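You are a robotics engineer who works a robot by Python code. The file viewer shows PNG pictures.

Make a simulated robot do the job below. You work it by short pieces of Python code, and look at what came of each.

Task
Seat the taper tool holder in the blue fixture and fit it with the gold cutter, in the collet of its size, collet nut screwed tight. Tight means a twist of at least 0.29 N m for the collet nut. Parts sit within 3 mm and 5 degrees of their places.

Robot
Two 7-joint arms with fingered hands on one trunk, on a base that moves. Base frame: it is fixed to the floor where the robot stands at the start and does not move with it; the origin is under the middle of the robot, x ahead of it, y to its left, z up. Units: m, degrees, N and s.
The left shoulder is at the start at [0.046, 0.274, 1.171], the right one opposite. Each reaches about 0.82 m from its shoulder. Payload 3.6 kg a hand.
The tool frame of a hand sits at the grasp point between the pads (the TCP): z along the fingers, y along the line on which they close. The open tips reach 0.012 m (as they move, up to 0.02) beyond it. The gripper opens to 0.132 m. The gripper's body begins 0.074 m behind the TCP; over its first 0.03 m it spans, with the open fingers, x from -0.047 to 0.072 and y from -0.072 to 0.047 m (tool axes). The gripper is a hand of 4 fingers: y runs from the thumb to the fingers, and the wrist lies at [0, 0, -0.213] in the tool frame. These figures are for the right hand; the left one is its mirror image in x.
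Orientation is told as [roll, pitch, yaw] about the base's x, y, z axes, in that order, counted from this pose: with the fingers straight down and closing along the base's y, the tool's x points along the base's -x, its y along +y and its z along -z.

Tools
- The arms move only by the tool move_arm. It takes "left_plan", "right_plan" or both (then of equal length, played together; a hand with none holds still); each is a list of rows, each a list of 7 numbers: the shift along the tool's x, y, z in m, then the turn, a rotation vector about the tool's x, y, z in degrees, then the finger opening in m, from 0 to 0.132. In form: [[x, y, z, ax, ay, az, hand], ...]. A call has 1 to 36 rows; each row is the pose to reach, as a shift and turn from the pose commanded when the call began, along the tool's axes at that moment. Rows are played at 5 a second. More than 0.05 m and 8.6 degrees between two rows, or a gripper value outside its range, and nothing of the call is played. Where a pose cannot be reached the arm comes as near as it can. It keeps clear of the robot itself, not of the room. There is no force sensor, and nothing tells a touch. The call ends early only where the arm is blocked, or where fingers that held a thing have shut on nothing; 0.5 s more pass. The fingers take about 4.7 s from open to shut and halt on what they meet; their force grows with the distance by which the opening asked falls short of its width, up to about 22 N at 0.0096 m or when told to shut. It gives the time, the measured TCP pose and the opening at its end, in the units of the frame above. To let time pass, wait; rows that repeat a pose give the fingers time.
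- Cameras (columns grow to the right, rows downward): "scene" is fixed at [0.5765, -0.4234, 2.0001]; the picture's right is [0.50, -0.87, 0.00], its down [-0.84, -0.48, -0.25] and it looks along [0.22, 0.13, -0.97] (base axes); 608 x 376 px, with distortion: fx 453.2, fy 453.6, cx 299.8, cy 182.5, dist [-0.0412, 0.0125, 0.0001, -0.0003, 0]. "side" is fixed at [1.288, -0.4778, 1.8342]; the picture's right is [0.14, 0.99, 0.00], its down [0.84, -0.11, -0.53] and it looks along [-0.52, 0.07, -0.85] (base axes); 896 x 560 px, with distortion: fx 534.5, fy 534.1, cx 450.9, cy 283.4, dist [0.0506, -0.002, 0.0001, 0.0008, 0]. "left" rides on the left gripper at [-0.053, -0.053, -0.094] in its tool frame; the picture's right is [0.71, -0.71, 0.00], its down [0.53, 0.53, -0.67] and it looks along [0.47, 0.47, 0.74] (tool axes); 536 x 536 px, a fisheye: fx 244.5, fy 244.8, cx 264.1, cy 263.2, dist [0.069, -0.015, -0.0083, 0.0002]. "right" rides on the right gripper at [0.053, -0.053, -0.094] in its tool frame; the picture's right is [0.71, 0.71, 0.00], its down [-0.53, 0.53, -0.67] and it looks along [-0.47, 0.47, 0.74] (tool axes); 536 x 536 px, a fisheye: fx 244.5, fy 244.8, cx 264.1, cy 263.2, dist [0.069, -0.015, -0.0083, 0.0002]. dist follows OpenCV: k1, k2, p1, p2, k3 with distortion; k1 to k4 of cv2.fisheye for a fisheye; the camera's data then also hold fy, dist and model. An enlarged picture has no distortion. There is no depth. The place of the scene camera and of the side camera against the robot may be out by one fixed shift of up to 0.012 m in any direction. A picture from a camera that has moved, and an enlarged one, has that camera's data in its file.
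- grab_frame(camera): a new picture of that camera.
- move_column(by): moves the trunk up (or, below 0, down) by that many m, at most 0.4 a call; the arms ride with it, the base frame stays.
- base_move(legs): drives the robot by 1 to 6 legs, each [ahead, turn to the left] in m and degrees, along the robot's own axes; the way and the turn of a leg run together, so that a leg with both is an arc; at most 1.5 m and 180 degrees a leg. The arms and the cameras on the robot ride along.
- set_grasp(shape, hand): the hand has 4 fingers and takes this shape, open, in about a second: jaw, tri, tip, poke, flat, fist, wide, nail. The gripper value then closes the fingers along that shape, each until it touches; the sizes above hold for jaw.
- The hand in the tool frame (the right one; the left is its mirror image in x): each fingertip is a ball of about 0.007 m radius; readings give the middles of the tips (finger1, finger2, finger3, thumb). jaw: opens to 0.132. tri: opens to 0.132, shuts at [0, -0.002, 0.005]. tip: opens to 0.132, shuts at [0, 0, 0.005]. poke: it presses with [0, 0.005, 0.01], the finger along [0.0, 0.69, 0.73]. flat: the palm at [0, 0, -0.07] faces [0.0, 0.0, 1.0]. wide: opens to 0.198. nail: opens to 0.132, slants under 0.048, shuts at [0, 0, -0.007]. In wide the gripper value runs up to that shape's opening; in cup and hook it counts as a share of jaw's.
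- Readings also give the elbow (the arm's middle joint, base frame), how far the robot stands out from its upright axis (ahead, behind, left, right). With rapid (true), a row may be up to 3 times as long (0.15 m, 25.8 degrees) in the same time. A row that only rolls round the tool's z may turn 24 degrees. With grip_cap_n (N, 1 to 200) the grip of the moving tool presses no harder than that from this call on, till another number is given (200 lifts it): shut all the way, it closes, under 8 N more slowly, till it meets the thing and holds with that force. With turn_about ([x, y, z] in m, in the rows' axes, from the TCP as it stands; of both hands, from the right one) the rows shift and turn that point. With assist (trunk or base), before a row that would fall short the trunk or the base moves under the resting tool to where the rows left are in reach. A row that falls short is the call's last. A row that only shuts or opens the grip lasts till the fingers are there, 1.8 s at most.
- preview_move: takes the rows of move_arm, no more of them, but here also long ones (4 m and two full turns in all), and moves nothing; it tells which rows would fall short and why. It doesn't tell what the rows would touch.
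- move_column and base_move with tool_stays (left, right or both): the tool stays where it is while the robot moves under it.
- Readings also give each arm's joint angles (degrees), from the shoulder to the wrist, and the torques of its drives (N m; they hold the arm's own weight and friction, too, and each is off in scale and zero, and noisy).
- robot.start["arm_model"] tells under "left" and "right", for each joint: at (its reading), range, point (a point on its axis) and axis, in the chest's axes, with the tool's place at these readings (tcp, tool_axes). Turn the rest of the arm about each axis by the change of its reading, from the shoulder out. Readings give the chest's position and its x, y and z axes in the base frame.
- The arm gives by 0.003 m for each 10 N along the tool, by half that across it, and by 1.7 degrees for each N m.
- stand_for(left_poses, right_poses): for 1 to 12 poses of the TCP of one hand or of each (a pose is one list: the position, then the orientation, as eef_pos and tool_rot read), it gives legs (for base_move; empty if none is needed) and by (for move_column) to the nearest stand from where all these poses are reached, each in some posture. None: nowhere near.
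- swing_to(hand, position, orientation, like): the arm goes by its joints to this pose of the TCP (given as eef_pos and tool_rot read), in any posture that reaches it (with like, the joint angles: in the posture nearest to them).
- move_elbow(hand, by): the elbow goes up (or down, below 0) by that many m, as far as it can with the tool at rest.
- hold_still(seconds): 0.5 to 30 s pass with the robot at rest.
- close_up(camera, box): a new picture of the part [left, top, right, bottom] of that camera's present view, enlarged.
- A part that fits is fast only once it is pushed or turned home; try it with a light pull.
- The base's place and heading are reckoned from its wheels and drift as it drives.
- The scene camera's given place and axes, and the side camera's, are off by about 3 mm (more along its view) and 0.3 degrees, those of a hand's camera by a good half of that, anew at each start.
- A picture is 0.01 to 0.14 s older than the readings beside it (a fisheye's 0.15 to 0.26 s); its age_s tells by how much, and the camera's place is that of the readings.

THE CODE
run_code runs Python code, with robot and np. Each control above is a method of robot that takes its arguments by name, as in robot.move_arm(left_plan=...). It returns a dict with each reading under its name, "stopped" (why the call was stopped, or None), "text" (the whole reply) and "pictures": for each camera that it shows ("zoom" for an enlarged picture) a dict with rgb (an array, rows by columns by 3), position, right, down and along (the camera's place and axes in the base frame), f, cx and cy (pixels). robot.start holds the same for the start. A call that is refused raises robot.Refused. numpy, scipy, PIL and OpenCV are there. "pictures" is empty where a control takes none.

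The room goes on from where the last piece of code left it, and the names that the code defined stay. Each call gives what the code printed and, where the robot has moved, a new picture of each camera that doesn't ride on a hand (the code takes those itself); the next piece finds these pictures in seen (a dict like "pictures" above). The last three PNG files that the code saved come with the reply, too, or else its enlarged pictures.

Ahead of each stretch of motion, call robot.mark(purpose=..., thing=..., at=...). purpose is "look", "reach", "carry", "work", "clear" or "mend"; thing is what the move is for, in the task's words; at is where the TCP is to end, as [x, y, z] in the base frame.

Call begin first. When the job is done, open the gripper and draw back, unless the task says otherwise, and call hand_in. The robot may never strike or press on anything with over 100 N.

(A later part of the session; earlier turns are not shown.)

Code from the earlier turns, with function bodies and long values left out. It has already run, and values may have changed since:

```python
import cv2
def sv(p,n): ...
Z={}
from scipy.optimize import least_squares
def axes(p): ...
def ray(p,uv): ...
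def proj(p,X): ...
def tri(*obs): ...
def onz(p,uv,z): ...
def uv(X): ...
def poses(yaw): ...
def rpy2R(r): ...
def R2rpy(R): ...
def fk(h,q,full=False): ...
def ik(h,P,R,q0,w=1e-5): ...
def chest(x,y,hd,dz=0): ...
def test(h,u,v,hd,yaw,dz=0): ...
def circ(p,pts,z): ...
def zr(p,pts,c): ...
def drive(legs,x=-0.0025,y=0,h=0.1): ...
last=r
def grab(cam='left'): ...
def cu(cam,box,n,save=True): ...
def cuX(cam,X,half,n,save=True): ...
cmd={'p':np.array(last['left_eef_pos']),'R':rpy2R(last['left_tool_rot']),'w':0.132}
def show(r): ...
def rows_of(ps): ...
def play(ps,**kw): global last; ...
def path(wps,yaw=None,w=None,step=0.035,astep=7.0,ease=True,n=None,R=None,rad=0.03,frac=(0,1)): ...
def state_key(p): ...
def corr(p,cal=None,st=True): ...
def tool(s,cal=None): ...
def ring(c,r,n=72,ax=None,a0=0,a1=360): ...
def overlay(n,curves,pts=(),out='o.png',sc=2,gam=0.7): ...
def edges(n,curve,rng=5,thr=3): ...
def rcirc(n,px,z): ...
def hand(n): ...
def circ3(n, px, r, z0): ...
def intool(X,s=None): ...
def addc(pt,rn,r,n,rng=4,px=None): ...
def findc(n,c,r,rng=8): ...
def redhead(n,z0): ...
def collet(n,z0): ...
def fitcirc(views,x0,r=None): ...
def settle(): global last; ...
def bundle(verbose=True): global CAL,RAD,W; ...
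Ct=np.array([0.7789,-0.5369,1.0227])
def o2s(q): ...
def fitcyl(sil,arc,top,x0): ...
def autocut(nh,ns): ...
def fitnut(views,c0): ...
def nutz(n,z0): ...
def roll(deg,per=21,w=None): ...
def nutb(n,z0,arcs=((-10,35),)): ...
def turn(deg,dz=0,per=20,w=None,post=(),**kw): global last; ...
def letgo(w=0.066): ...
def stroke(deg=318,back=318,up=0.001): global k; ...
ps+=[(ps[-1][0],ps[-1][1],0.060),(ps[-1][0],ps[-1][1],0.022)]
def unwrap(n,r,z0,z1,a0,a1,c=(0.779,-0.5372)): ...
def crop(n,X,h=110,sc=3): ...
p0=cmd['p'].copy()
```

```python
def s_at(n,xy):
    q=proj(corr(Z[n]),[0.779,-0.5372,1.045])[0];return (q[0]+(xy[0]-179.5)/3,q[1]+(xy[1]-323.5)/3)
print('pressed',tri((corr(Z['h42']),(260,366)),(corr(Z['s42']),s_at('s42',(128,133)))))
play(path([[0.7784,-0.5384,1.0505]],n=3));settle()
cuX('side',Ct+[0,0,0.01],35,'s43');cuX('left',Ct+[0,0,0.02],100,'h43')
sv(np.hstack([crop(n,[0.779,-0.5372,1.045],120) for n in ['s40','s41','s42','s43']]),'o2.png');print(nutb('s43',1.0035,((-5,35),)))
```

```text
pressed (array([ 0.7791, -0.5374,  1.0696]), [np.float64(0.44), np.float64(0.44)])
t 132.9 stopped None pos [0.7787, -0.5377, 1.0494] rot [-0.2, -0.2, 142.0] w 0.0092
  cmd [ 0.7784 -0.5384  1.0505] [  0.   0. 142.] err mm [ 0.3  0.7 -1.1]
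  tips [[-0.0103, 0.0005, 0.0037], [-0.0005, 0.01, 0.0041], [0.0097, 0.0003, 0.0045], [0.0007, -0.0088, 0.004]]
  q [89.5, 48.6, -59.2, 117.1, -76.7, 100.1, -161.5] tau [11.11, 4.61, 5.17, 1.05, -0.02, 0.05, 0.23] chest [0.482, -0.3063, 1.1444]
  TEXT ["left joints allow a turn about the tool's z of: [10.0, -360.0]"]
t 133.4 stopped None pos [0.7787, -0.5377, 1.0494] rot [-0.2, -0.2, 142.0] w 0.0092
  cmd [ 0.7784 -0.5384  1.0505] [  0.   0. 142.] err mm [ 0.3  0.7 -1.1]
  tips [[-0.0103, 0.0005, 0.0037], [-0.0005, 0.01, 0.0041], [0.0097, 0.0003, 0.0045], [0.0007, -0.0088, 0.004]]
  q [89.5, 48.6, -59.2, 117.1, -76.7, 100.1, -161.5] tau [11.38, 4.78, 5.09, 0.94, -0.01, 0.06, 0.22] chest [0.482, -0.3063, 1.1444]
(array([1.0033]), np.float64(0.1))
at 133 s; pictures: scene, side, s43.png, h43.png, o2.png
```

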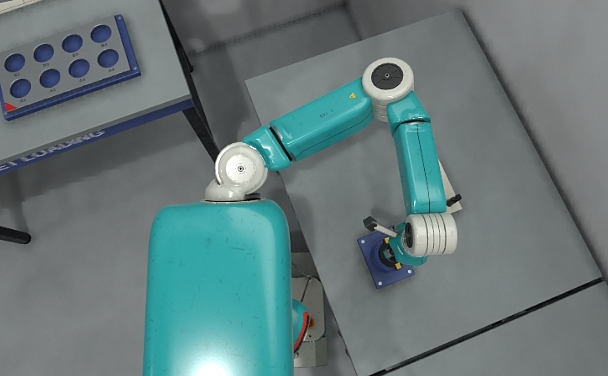

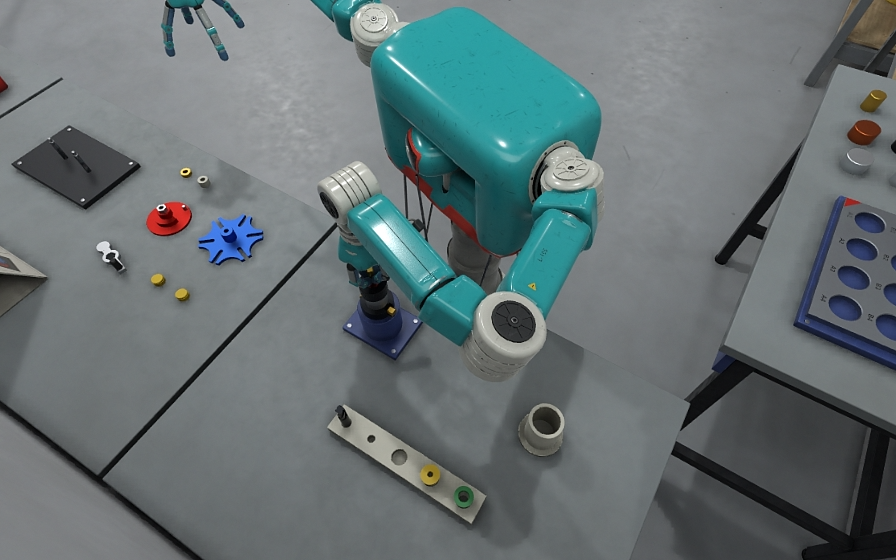

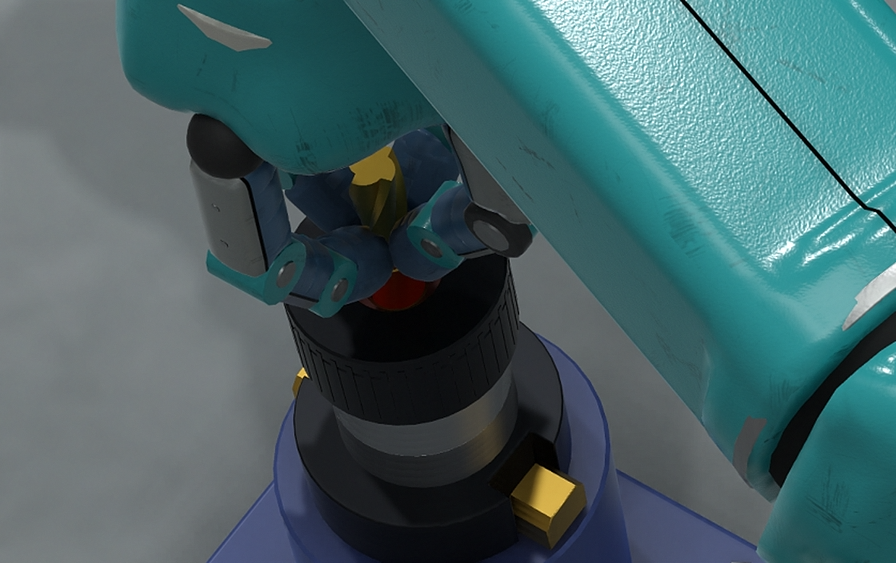

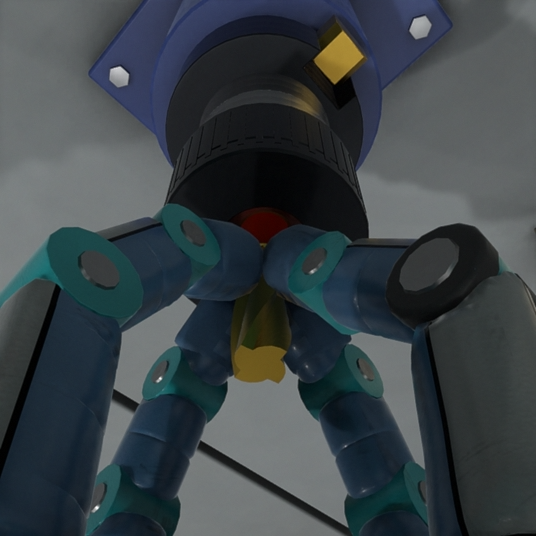

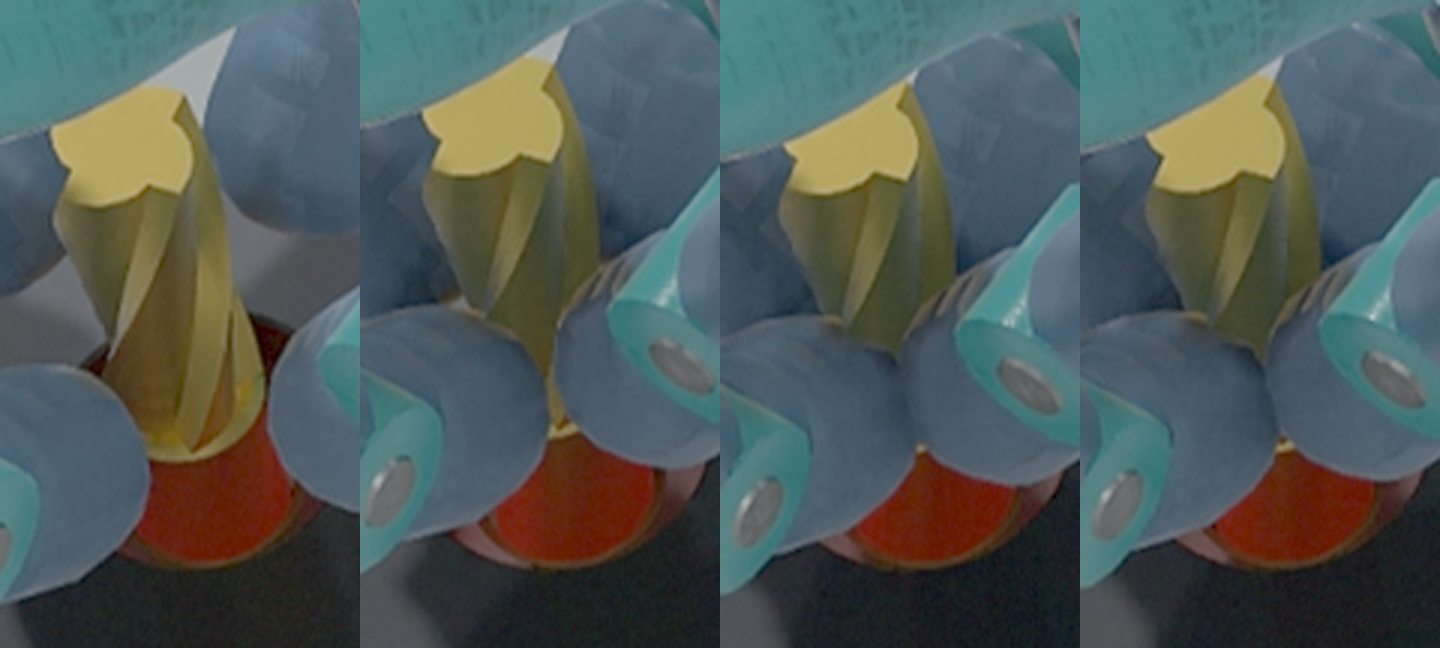

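```python
play(path([[0.7784,-0.5384,1.0527]],n=2))
cuX('side',Ct+[0,0,0.01],35,'s44',False);cuX('left',Ct+[0,0,0.02],100,'h44',False)
sv(np.hstack([crop(n,[0.779,-0.5372,1.045],120) for n in ['s40','s42','s43','s44']]),'o2.png');print(nutb('s44',1.0035,((-5,35),)))
```

```text
t 134.0 stopped None pos [0.7793, -0.5374, 1.0538] rot [-0.2, -0.2, 142.0] w 0.0092
  cmd [ 0.7784 -0.5384  1.0527] [  0.   0. 142.] err mm [0.9 1.  1.1]
  tips [[-0.0103, 0.0005, 0.0037], [-0.0005, 0.01, 0.0041], [0.0097, 0.0003, 0.0045], [0.0007, -0.0088, 0.004]]
  q [89.7, 48.6, -59.0, 117.0, -76.4, 100.2, -161.5] tau [11.62, 4.8, 5.29, 0.77, 0.1, 0.13, 0.25] chest [0.482, -0.3063, 1.1444]
  TEXT ["left joints allow a turn about the tool's z of: [10.0, -360.0]"]
(array([1.0033]), np.float64(0.1))
at 134 s; pictures: scene, side, o2.png
```

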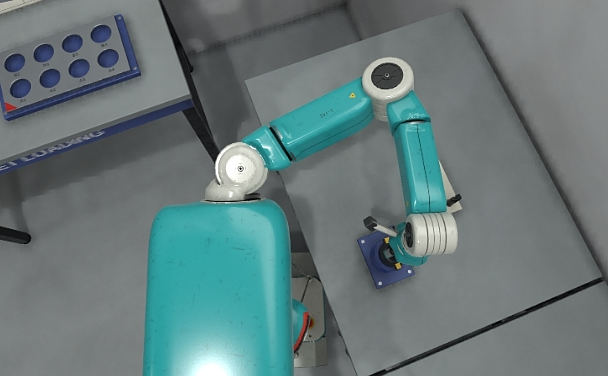

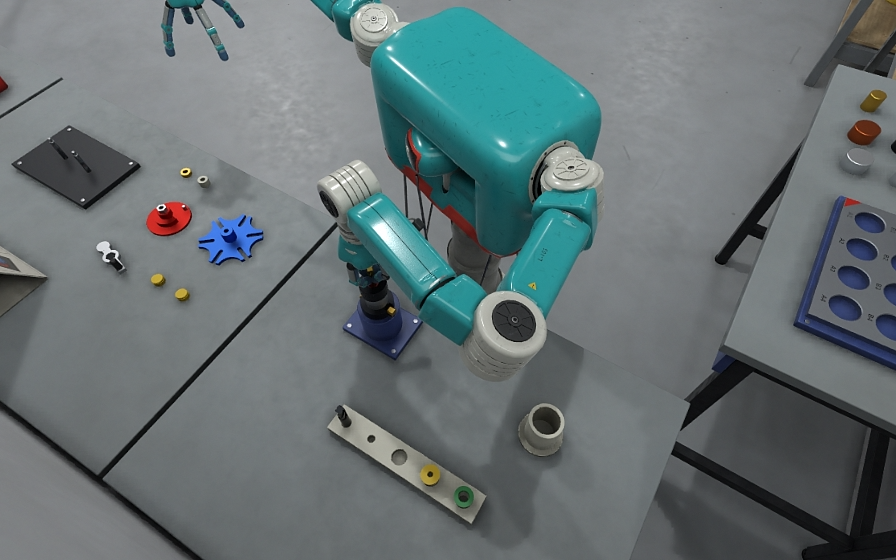

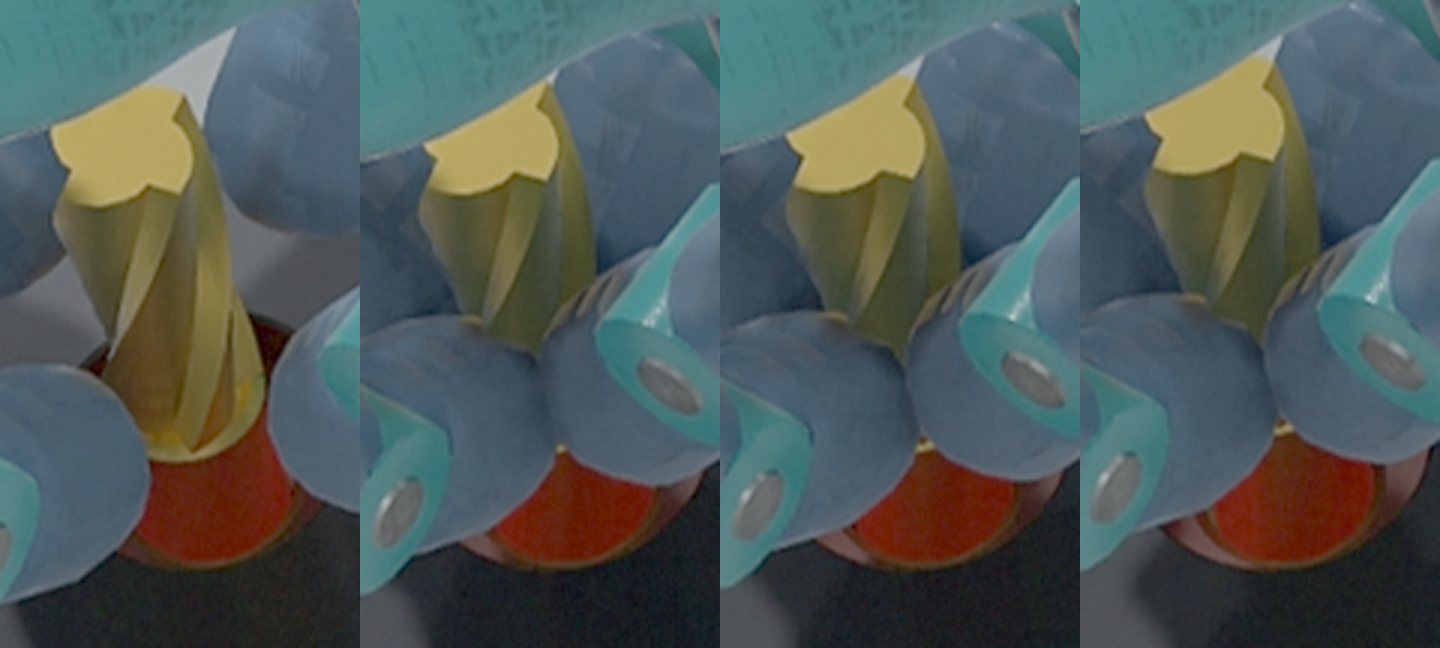

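```python
robot.mark(purpose='mend',thing='gold cutter',at=[0.7784,-0.538,1.049])
play(path([[0.7784,-0.5384,1.047]],n=3))
play([(cmd['p']+[0,0,0.0015],cmd['R'],0.002),(cmd['p']+[0,0,0.0015],cmd['R'],0.035),(cmd['p']+[0,0,0.0015],cmd['R'],0.066)])
for i in range(4):
    if last['left_width']<0.061: settle()
cuX('side',Ct+[0,0,0.01],35,'s45',False)
robot.mark(purpose='mend',thing='collet nut',at=[0.7784,-0.538,1.018])
turn(-45,dz=0.0305,per=9)
cuX('left',Ct+[0,0,0.0],100,'h46')
sv(np.hstack([crop(n,[0.779,-0.5372,1.045],120) for n in ['s19','s40','s42','s45']]),'o2.png')
```

```text
t 135.1 stopped None pos [0.7797, -0.5381, 1.0512] rot [-0.1, -0.1, 142.0] w 0.0093
  cmd [ 0.7784 -0.5384  1.047 ] [  0.   0. 142.] err mm [1.3 0.3 4.2]
  tips [[-0.0096, 0.0, 0.0041], [-0.0005, 0.01, 0.0041], [0.0094, -0.0008, 0.004], [0.0007, -0.0088, 0.004]]
  q [89.3, 48.6, -59.2, 117.2, -77.0, 100.0, -161.4] tau [9.62, 3.74, 3.54, 1.67, 0.02, 0.05, 0.26] chest [0.4818, -0.3061, 1.1445]
  TEXT ["left joints allow a turn about the tool's z of: [10.0, -360.0]"]
t 137.1 stopped None pos [0.7781, -0.5368, 1.0489] rot [-0.2, -0.2, 142.0] w 0.0653
  cmd [ 0.7784 -0.5384  1.0485] [  0.   0. 142.] err mm [-0.3  1.6  0.4]
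  tips [[-0.0391, 0.0, 0.0047], [0.0002, 0.0388, 0.0047], [0.0388, -0.0003, 0.0046], [-0.0002, -0.0391, 0.0051]]
  q [89.2, 48.6, -59.3, 117.2, -77.0, 100.0, -161.4] tau [11.24, 4.72, 4.96, 1.02, -0.04, 0.1, 0.24] chest [0.4819, -0.3062, 1.1444]
  TEXT ["left joints allow a turn about the tool's z of: [10.0, -360.0]"]
Traceback (most recent call last):
  File "code64", line 9, in <module>
    turn(-45,dz=0.0305,per=9)
    ~~~~^^^^^^^^^^^^^^^^^^^^^
  File "code54", line 12, in turn
    last=robot.move_arm(left_plan=rows,**kw)
Refused: row 2 steps farther than a row can; nothing moved
at 137 s; pictures: scene, side, 279_zoom.png
```

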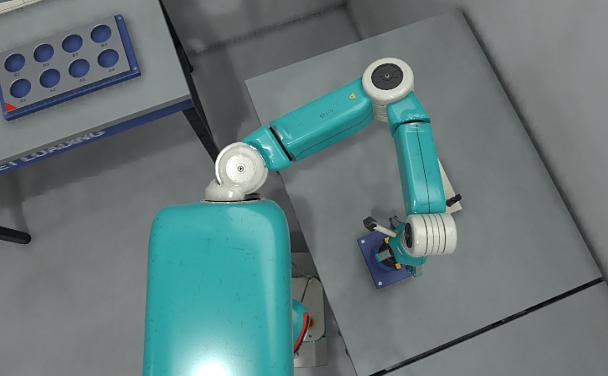

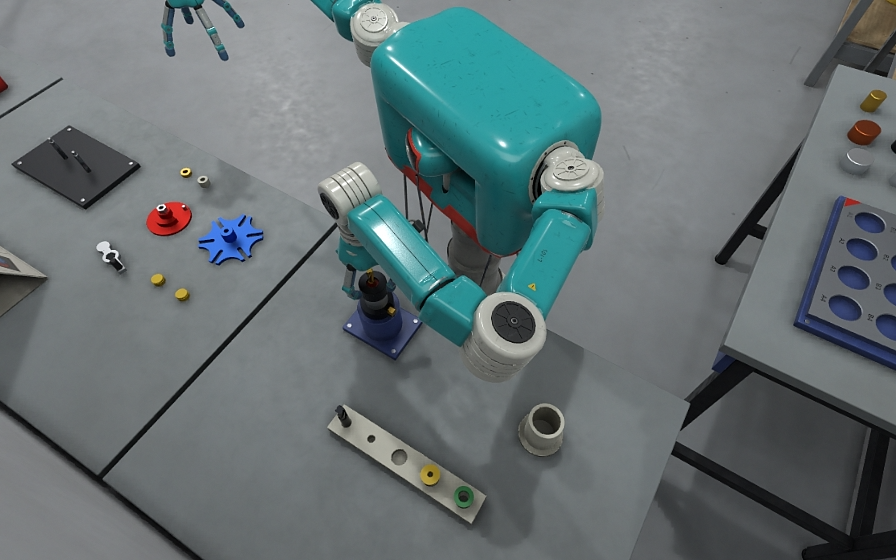

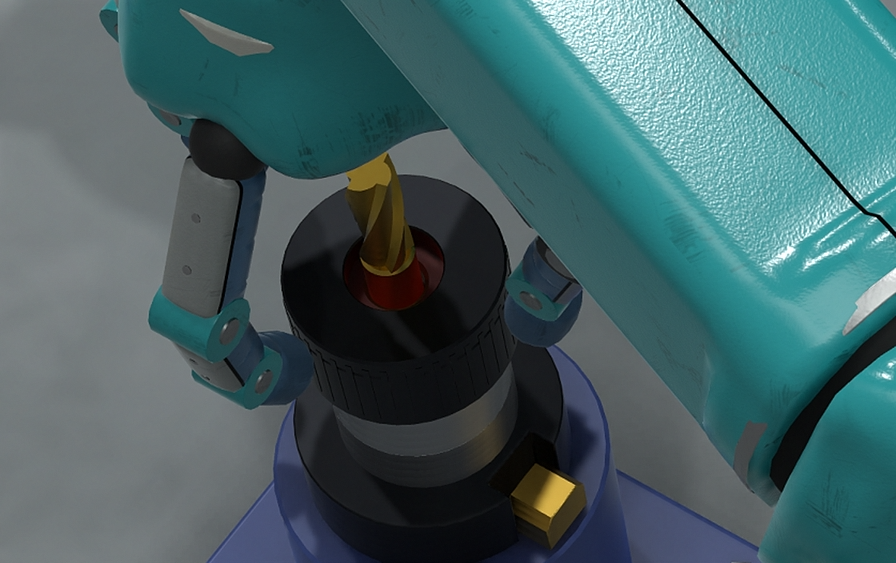

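```python
robot.mark(purpose='mend',thing='collet nut',at=[0.7784,-0.538,1.018])
turn(-45,dz=0.0305,per=8)
if np.abs(np.array(last['left_eef_pos'])-cmd['p']).max()<0.003:
    play([(cmd['p'],cmd['R'],0.034)],grip_cap_n=20)
    cuX('side',Ct+[0,0,0.0],35,'s46',False);print(nutb('s46',1.0035,((-30,-12),(30,45))))
    turn(-180,dz=0.0008,per=15)
    cuX('side',Ct+[0,0,0.0],35,'s47');print(nutb('s47',1.004,((-30,-12),(30,45))));cuX('left',Ct+[0,0,0.0],100,'h47')
```

```text
t 138.8 stopped None pos [0.779, -0.5362, 1.0172] rot [-0.3, 0.2, -172.9] w 0.0658
  cmd [ 0.7784 -0.5384  1.018 ] [   0.    0. -173.] err mm [ 0.6  2.2 -0.8]
  tips [[-0.0401, -0.0002, 0.0058], [-0.0005, 0.0408, 0.006], [0.0388, -0.0003, 0.0046], [-0.0002, -0.0391, 0.0051]]
  q [89.2, 49.3, -65.1, 118.8, -79.5, 94.7, -116.5] tau [10.64, 4.11, 4.9, 1.37, -0.09, 0.04, 0.21] chest [0.4821, -0.3051, 1.1426]
["left joints allow a turn about the tool's z of: [50.0, -340.0]"]
t 140.5 stopped None pos [0.7786, -0.5371, 1.0168] rot [-0.4, 0.1, -173.3] w 0.0451
  cmd [ 0.7784 -0.5384  1.018 ] [   0.    0. -173.] err mm [ 0.2  1.3 -1.2]
  tips [[-0.028, 0.0003, 0.0037], [-0.0002, 0.0288, 0.0055], [0.0274, 0.0001, 0.0046], [-0.0003, -0.0274, 0.005]]
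  q [89.1, 49.3, -65.1, 118.8, -79.5, 94.7, -116.9] tau [13.78, 5.73, 7.25, 0.14, -0.33, 0.26, 0.25] chest [0.4822, -0.3051, 1.1426]
  TEXT ["left joints allow a turn about the tool's z of: [50.0, -340.0]"]
(array([1.0035]), np.float64(0.12))
t 143.5 stopped None pos [0.7787, -0.5383, 1.0187] rot [0.0, 0.1, 7.3] w 0.0451
  cmd [ 0.7784 -0.5384  1.0172] [0. 0. 7.] err mm [0.3 0.1 1.5]
  tips [[-0.028, 0.0003, 0.0037], [-0.0002, 0.0288, 0.0055], [0.0274, 0.0001, 0.0046], [-0.0003, -0.0274, 0.005]]
  q [98.8, 52.5, -76.7, 119.2, -75.2, 85.0, 61.5] tau [11.76, 3.9, 5.62, 1.42, 0.45, -0.4, 0.3] chest [0.4825, -0.3054, 1.1423]
["left joints allow a turn about the tool's z of: [230.0, -160.0]"]
(array([1.0042]), np.float64(0.07))
at 143 s; pictures: scene, side, s47.png, h47.png
```

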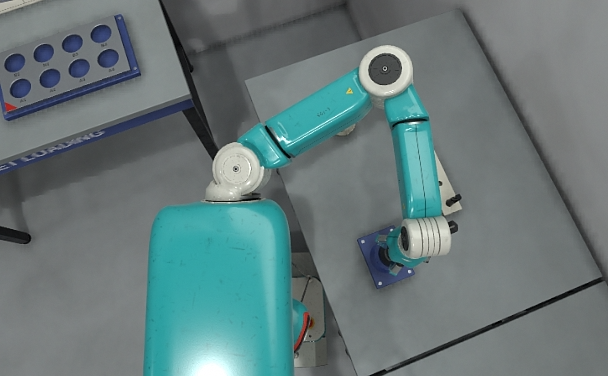

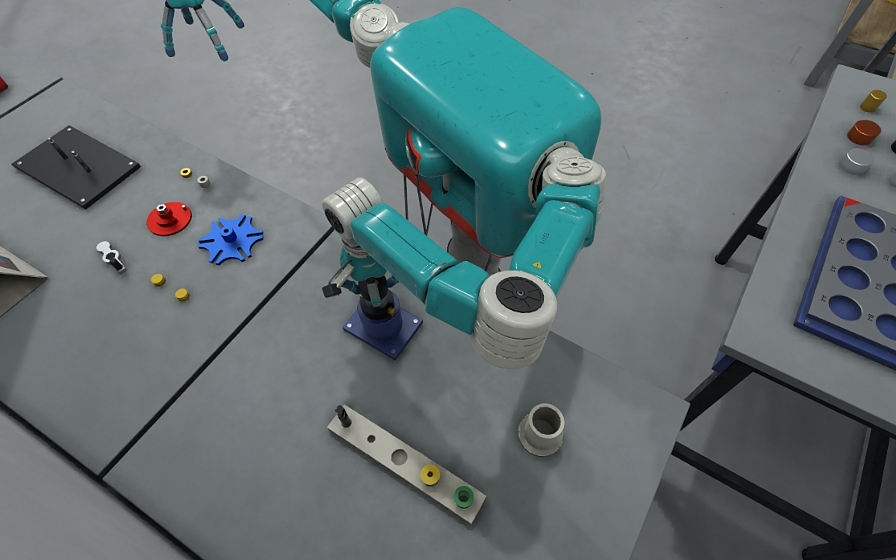

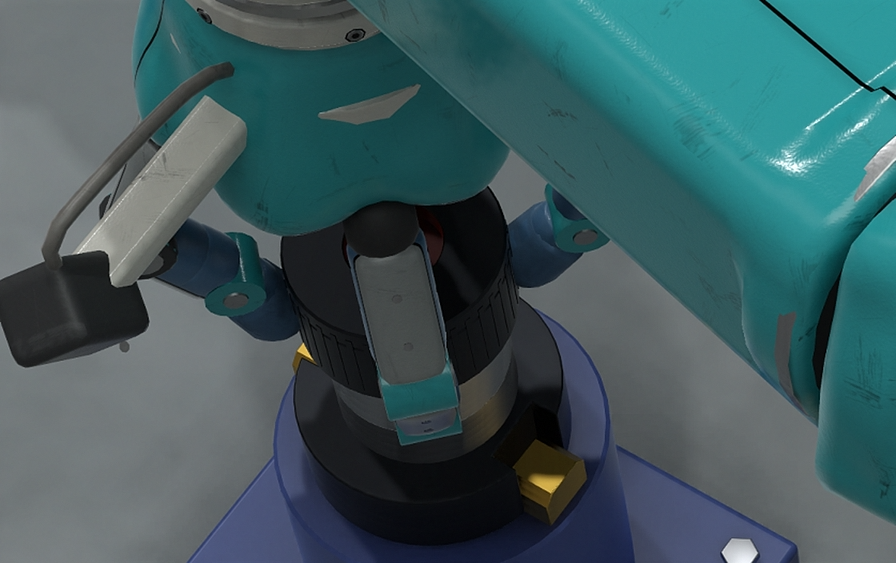

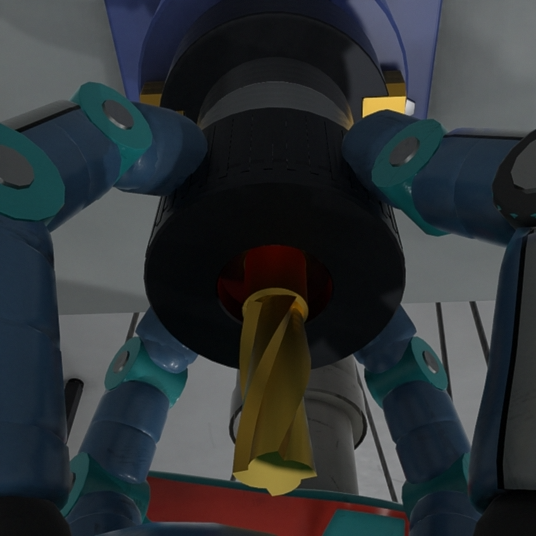

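```python
robot.mark(purpose='work',thing='collet nut',at=[0.7784,-0.538,1.016])
turn(172,dz=0.0018,per=18)
tot=172
while 0.25-last['left_joint torques'][6]<0.7 and tot<215:
    turn(9,per=5);tot+=9
print('total',tot,'twist',0.25-last['left_joint torques'][6])
cuX('side',Ct+[0,0,0.0],35,'s48');print(nutb('s48',1.0035,((-30,-12),(30,45))));cuX('left',Ct+[0,0,0.0],100,'h48')
```

```text
t 146.0 stopped None pos [0.7785, -0.5379, 1.0175] rot [-0.3, 0.1, -164.2] w 0.0451
  cmd [ 0.7784 -0.5384  1.0154] [   0.    0. -165.] err mm [0.1 0.5 2.1]
  tips [[-0.028, 0.0003, 0.0037], [-0.0002, 0.0288, 0.0055], [0.0274, 0.0001, 0.0046], [-0.0003, -0.0265, 0.0044]]
  q [88.8, 49.3, -65.1, 118.8, -79.8, 94.6, -107.9] tau [11.03, 3.82, 5.12, 1.06, -0.45, 0.11, -0.28] chest [0.4819, -0.3055, 1.1453]
["left joints allow a turn about the tool's z of: [60.0, -330.0]"]
t 146.7 stopped None pos [0.7787, -0.5378, 1.0175] rot [0.0, 0.2, -172.6] w 0.0451
  cmd [ 0.7784 -0.5384  1.0154] [   0.    0. -174.] err mm [0.3 0.6 2.1]
  tips [[-0.028, 0.0003, 0.0037], [-0.0002, 0.0288, 0.0055], [0.0274, 0.0001, 0.0046], [-0.0003, -0.0265, 0.0044]]
  q [88.3, 49.1, -64.5, 119.0, -80.2, 95.0, -116.2] tau [11.01, 3.74, 5.35, 1.19, -0.49, 0.11, -0.55] chest [0.4819, -0.3055, 1.1453]
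["left joints allow a turn about the tool's z of: [50.0, -340.0]"]
total 181 twist 0.8
(array([1.0035]), np.float64(0.13))
at 147 s; pictures: scene, side, s48.png, h48.png
```

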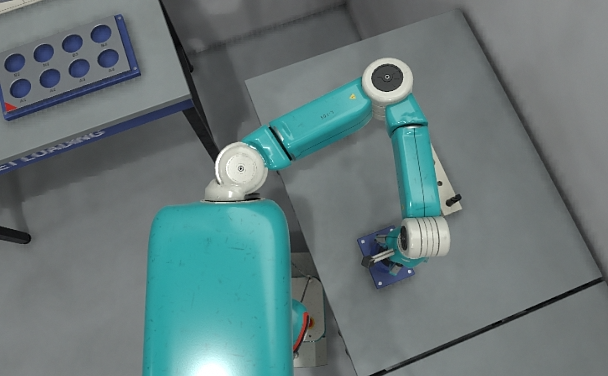

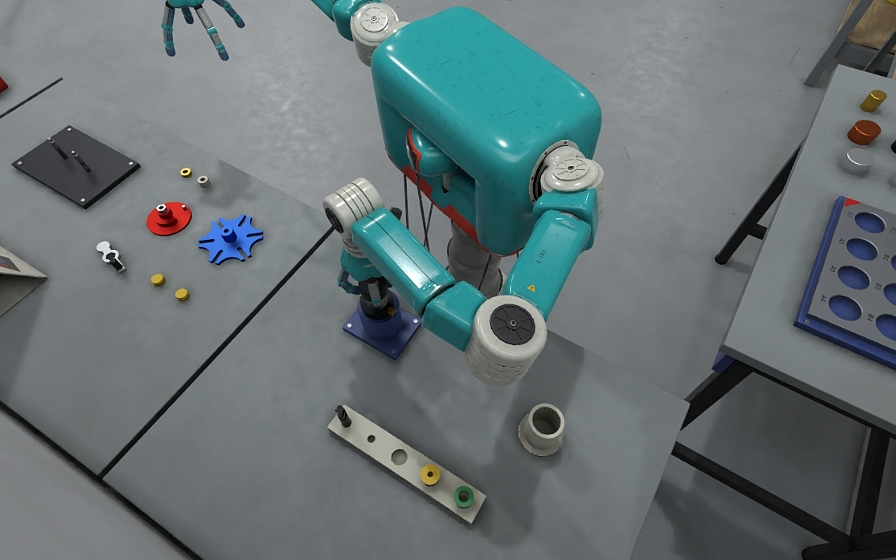

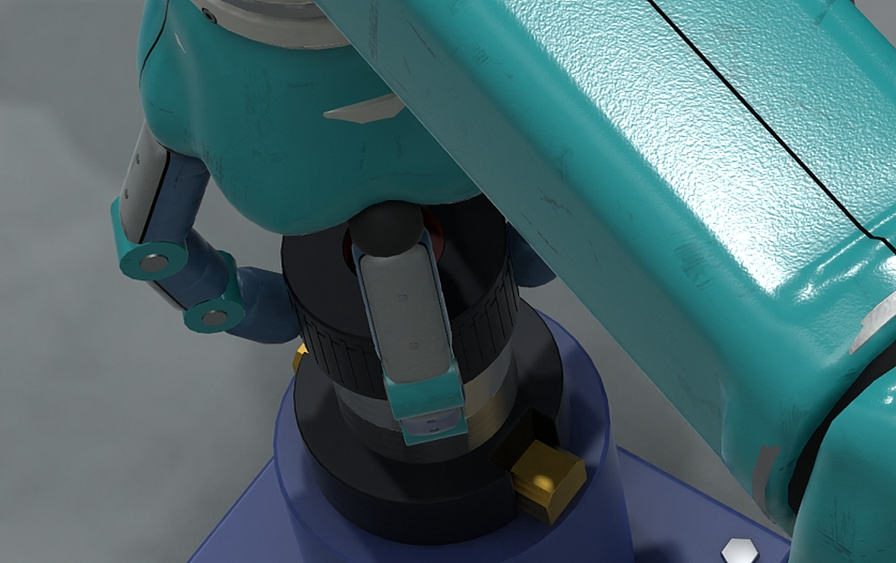

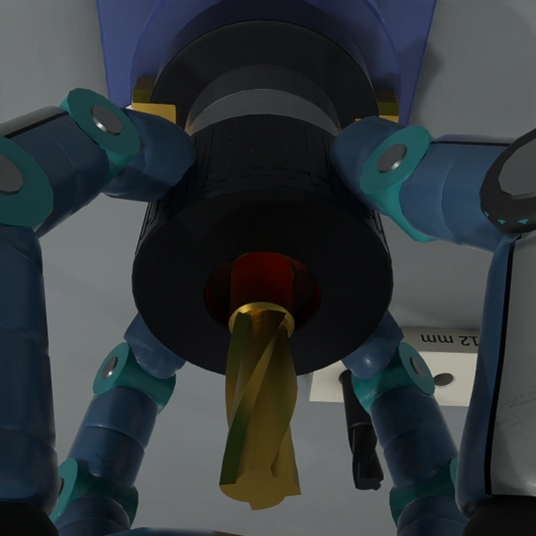

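```python
robot.mark(purpose='clear',thing='collet nut',at=[0.7784,-0.538,1.17])
letgo(0.07)
play(path([[0.7784,-0.5384,1.17]],w=0.11,step=0.02))
cuX('side',Ct+[0,0,-0.01],38,'s50');cuX('scene',Ct+[0,0,-0.02],32,'c50');cuX('left',Ct+[0,0,-0.02],60,'h50')
```

```text
t 148.5 stopped None pos [0.7786, -0.5381, 1.0174] rot [0.0, 0.2, -173.8] w 0.0701
  cmd [ 0.7784 -0.5384  1.0154] [   0.    0. -174.] err mm [0.2 0.3 2. ]
  tips [[-0.0418, -0.0004, 0.0058], [0.0009, 0.0413, 0.0057], [0.0413, 0.0001, 0.0045], [0.0003, -0.0409, 0.0043]]
  q [88.3, 49.1, -64.5, 119.0, -80.3, 95.1, -117.3] tau [10.62, 4.45, 4.8, 1.4, -0.13, 0.01, 0.27] chest [0.4821, -0.3059, 1.1453]
  TEXT ["left joints allow a turn about the tool's z of: [50.0, -340.0]"]
t 151.0 stopped None pos [0.7779, -0.5378, 1.1706] rot [-0.1, 0.1, -173.8] w 0.1097
  cmd [ 0.7784 -0.5384  1.17  ] [   0.    0. -174.] err mm [-0.5  0.6  0.6]
  tips [[-0.0612, -0.0007, 0.0062], [-0.0002, 0.0614, 0.0063], [0.0608, -0.0003, 0.0058], [0.0004, -0.062, 0.0057]]
  q [109.7, 52.7, -63.5, 105.5, -60.0, 103.0, -123.8] tau [10.31, 4.51, 4.79, 0.06, -0.01, 0.16, 0.28] chest [0.4824, -0.3059, 1.1431]
  TEXT ["left joints allow a turn about the tool's z of: [50.0, -340.0]"]
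at 151 s; pictures: scene, side, s50.png, c50.png, h50.png
```

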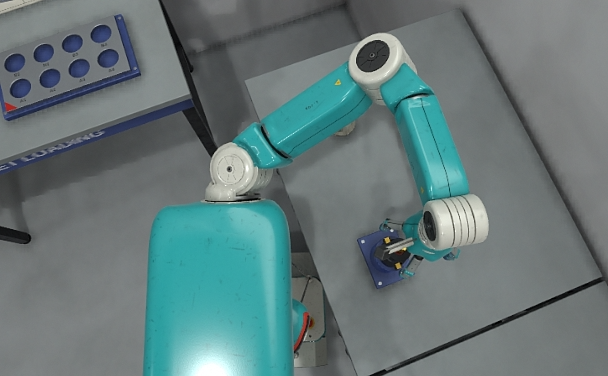

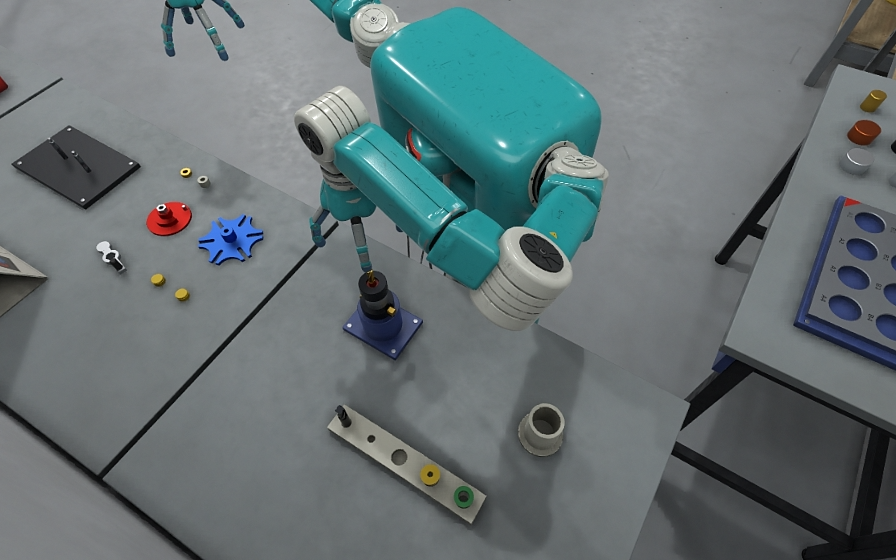

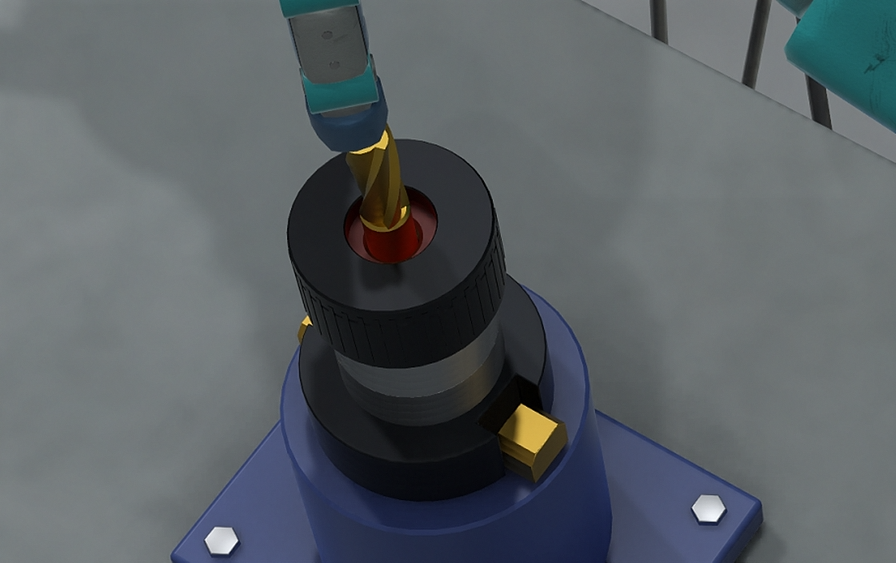

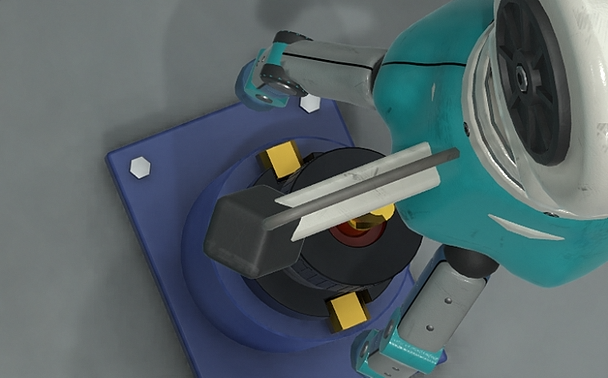

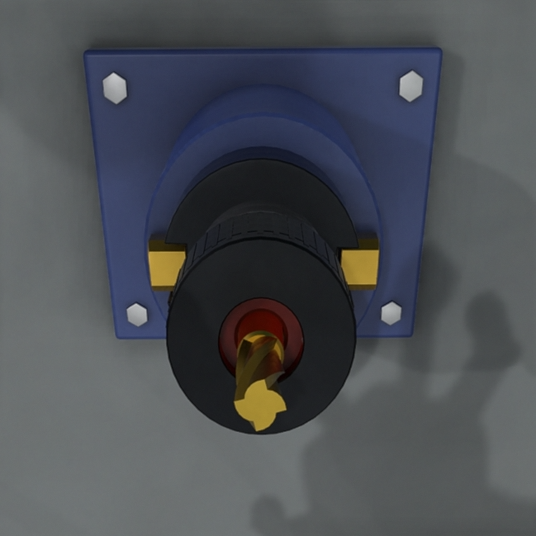

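```python
p=corr(Z['s50']);c=np.array([0.779,-0.5372])
print('nut bottom',nutb('s50',1.0035,((-5,35),)),'top',nutz('s50',1.0297))
for n in ['s7_fix','s50']:
    px=edges(n,ring([*c,0.9475],0.0313,30,a0=-50,a1=25),4,thr=1);pp=corr(Z[n])
    print(n,'flange bottom',least_squares(lambda x:[(np.linalg.norm(onz(pp,q,x[0])[:2]-c)-0.0313)*1e3 for q in px],[0.9475],loss='cauchy',f_scale=.15,x_scale=1e-3).x,'fixture top',W['fixtop'][2])
a=[onz(p,q,0.9678)[:2] for q in [(498,435),(537,386),(479,420),(518,375)]]
m=np.mean(a,0)-c;print('slot azimuth',np.degrees(np.arctan2(m[1],m[0])),'keys 51.3')
sv(np.hstack([crop(n,[0.779,-0.5372,1.045],120) for n in ['s19','s45']]+[crop((cuX('side',Ct+[0,0,0.01],35,'s51',False),'s51')[1],[0.779,-0.5372,1.045],120)]),'o2.png')
cu('side',[300,385,500,535],'s_rack2',False);sv((Z['s_rack']['rgb']//2+Z['s_rack2']['rgb']//2),'o.png')
```

```text
nut bottom (array([1.0036]), np.float64(0.08)) top (array([ 1.0296, -0.5377]), np.float64(0.04))
s7_fix flange bottom [0.9465] fixture top 0.9456741610979185
s50 flange bottom [0.9472] fixture top 0.9456741610979185
slot azimuth 49.54401942896319 keys 51.3
at 151 s; pictures: o2.png, o.png
```

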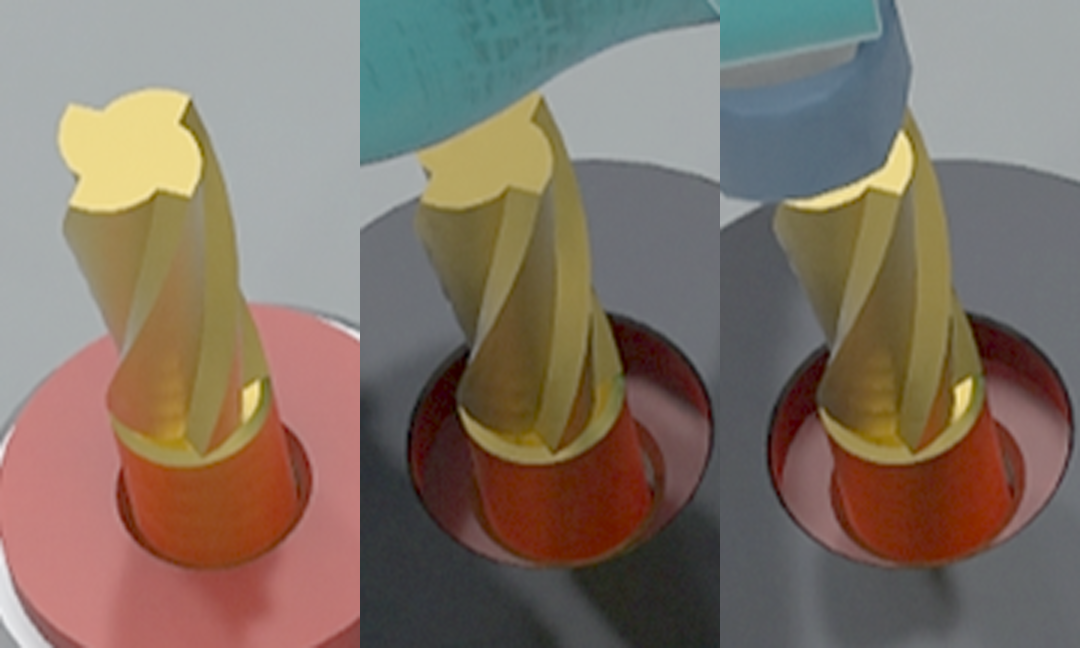

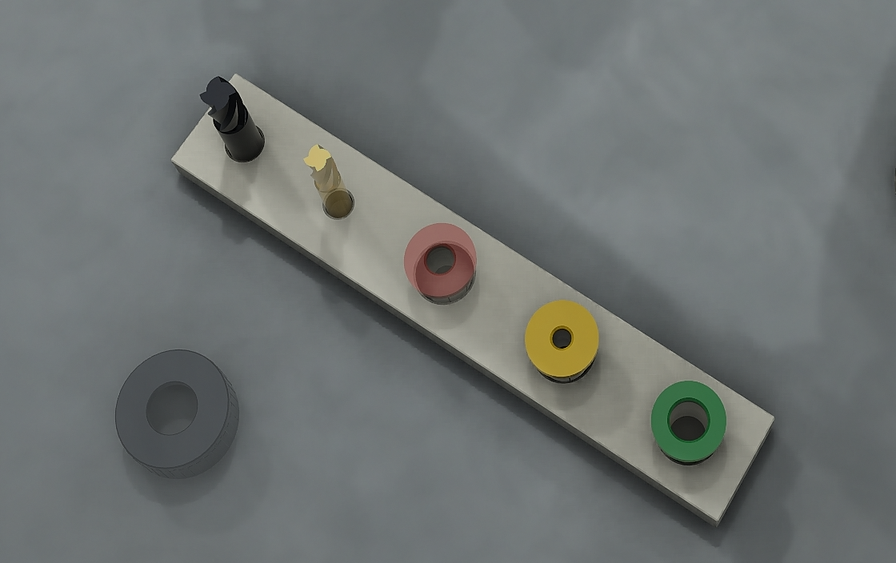

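Request:
hand_in()

```text
Handed in.
```

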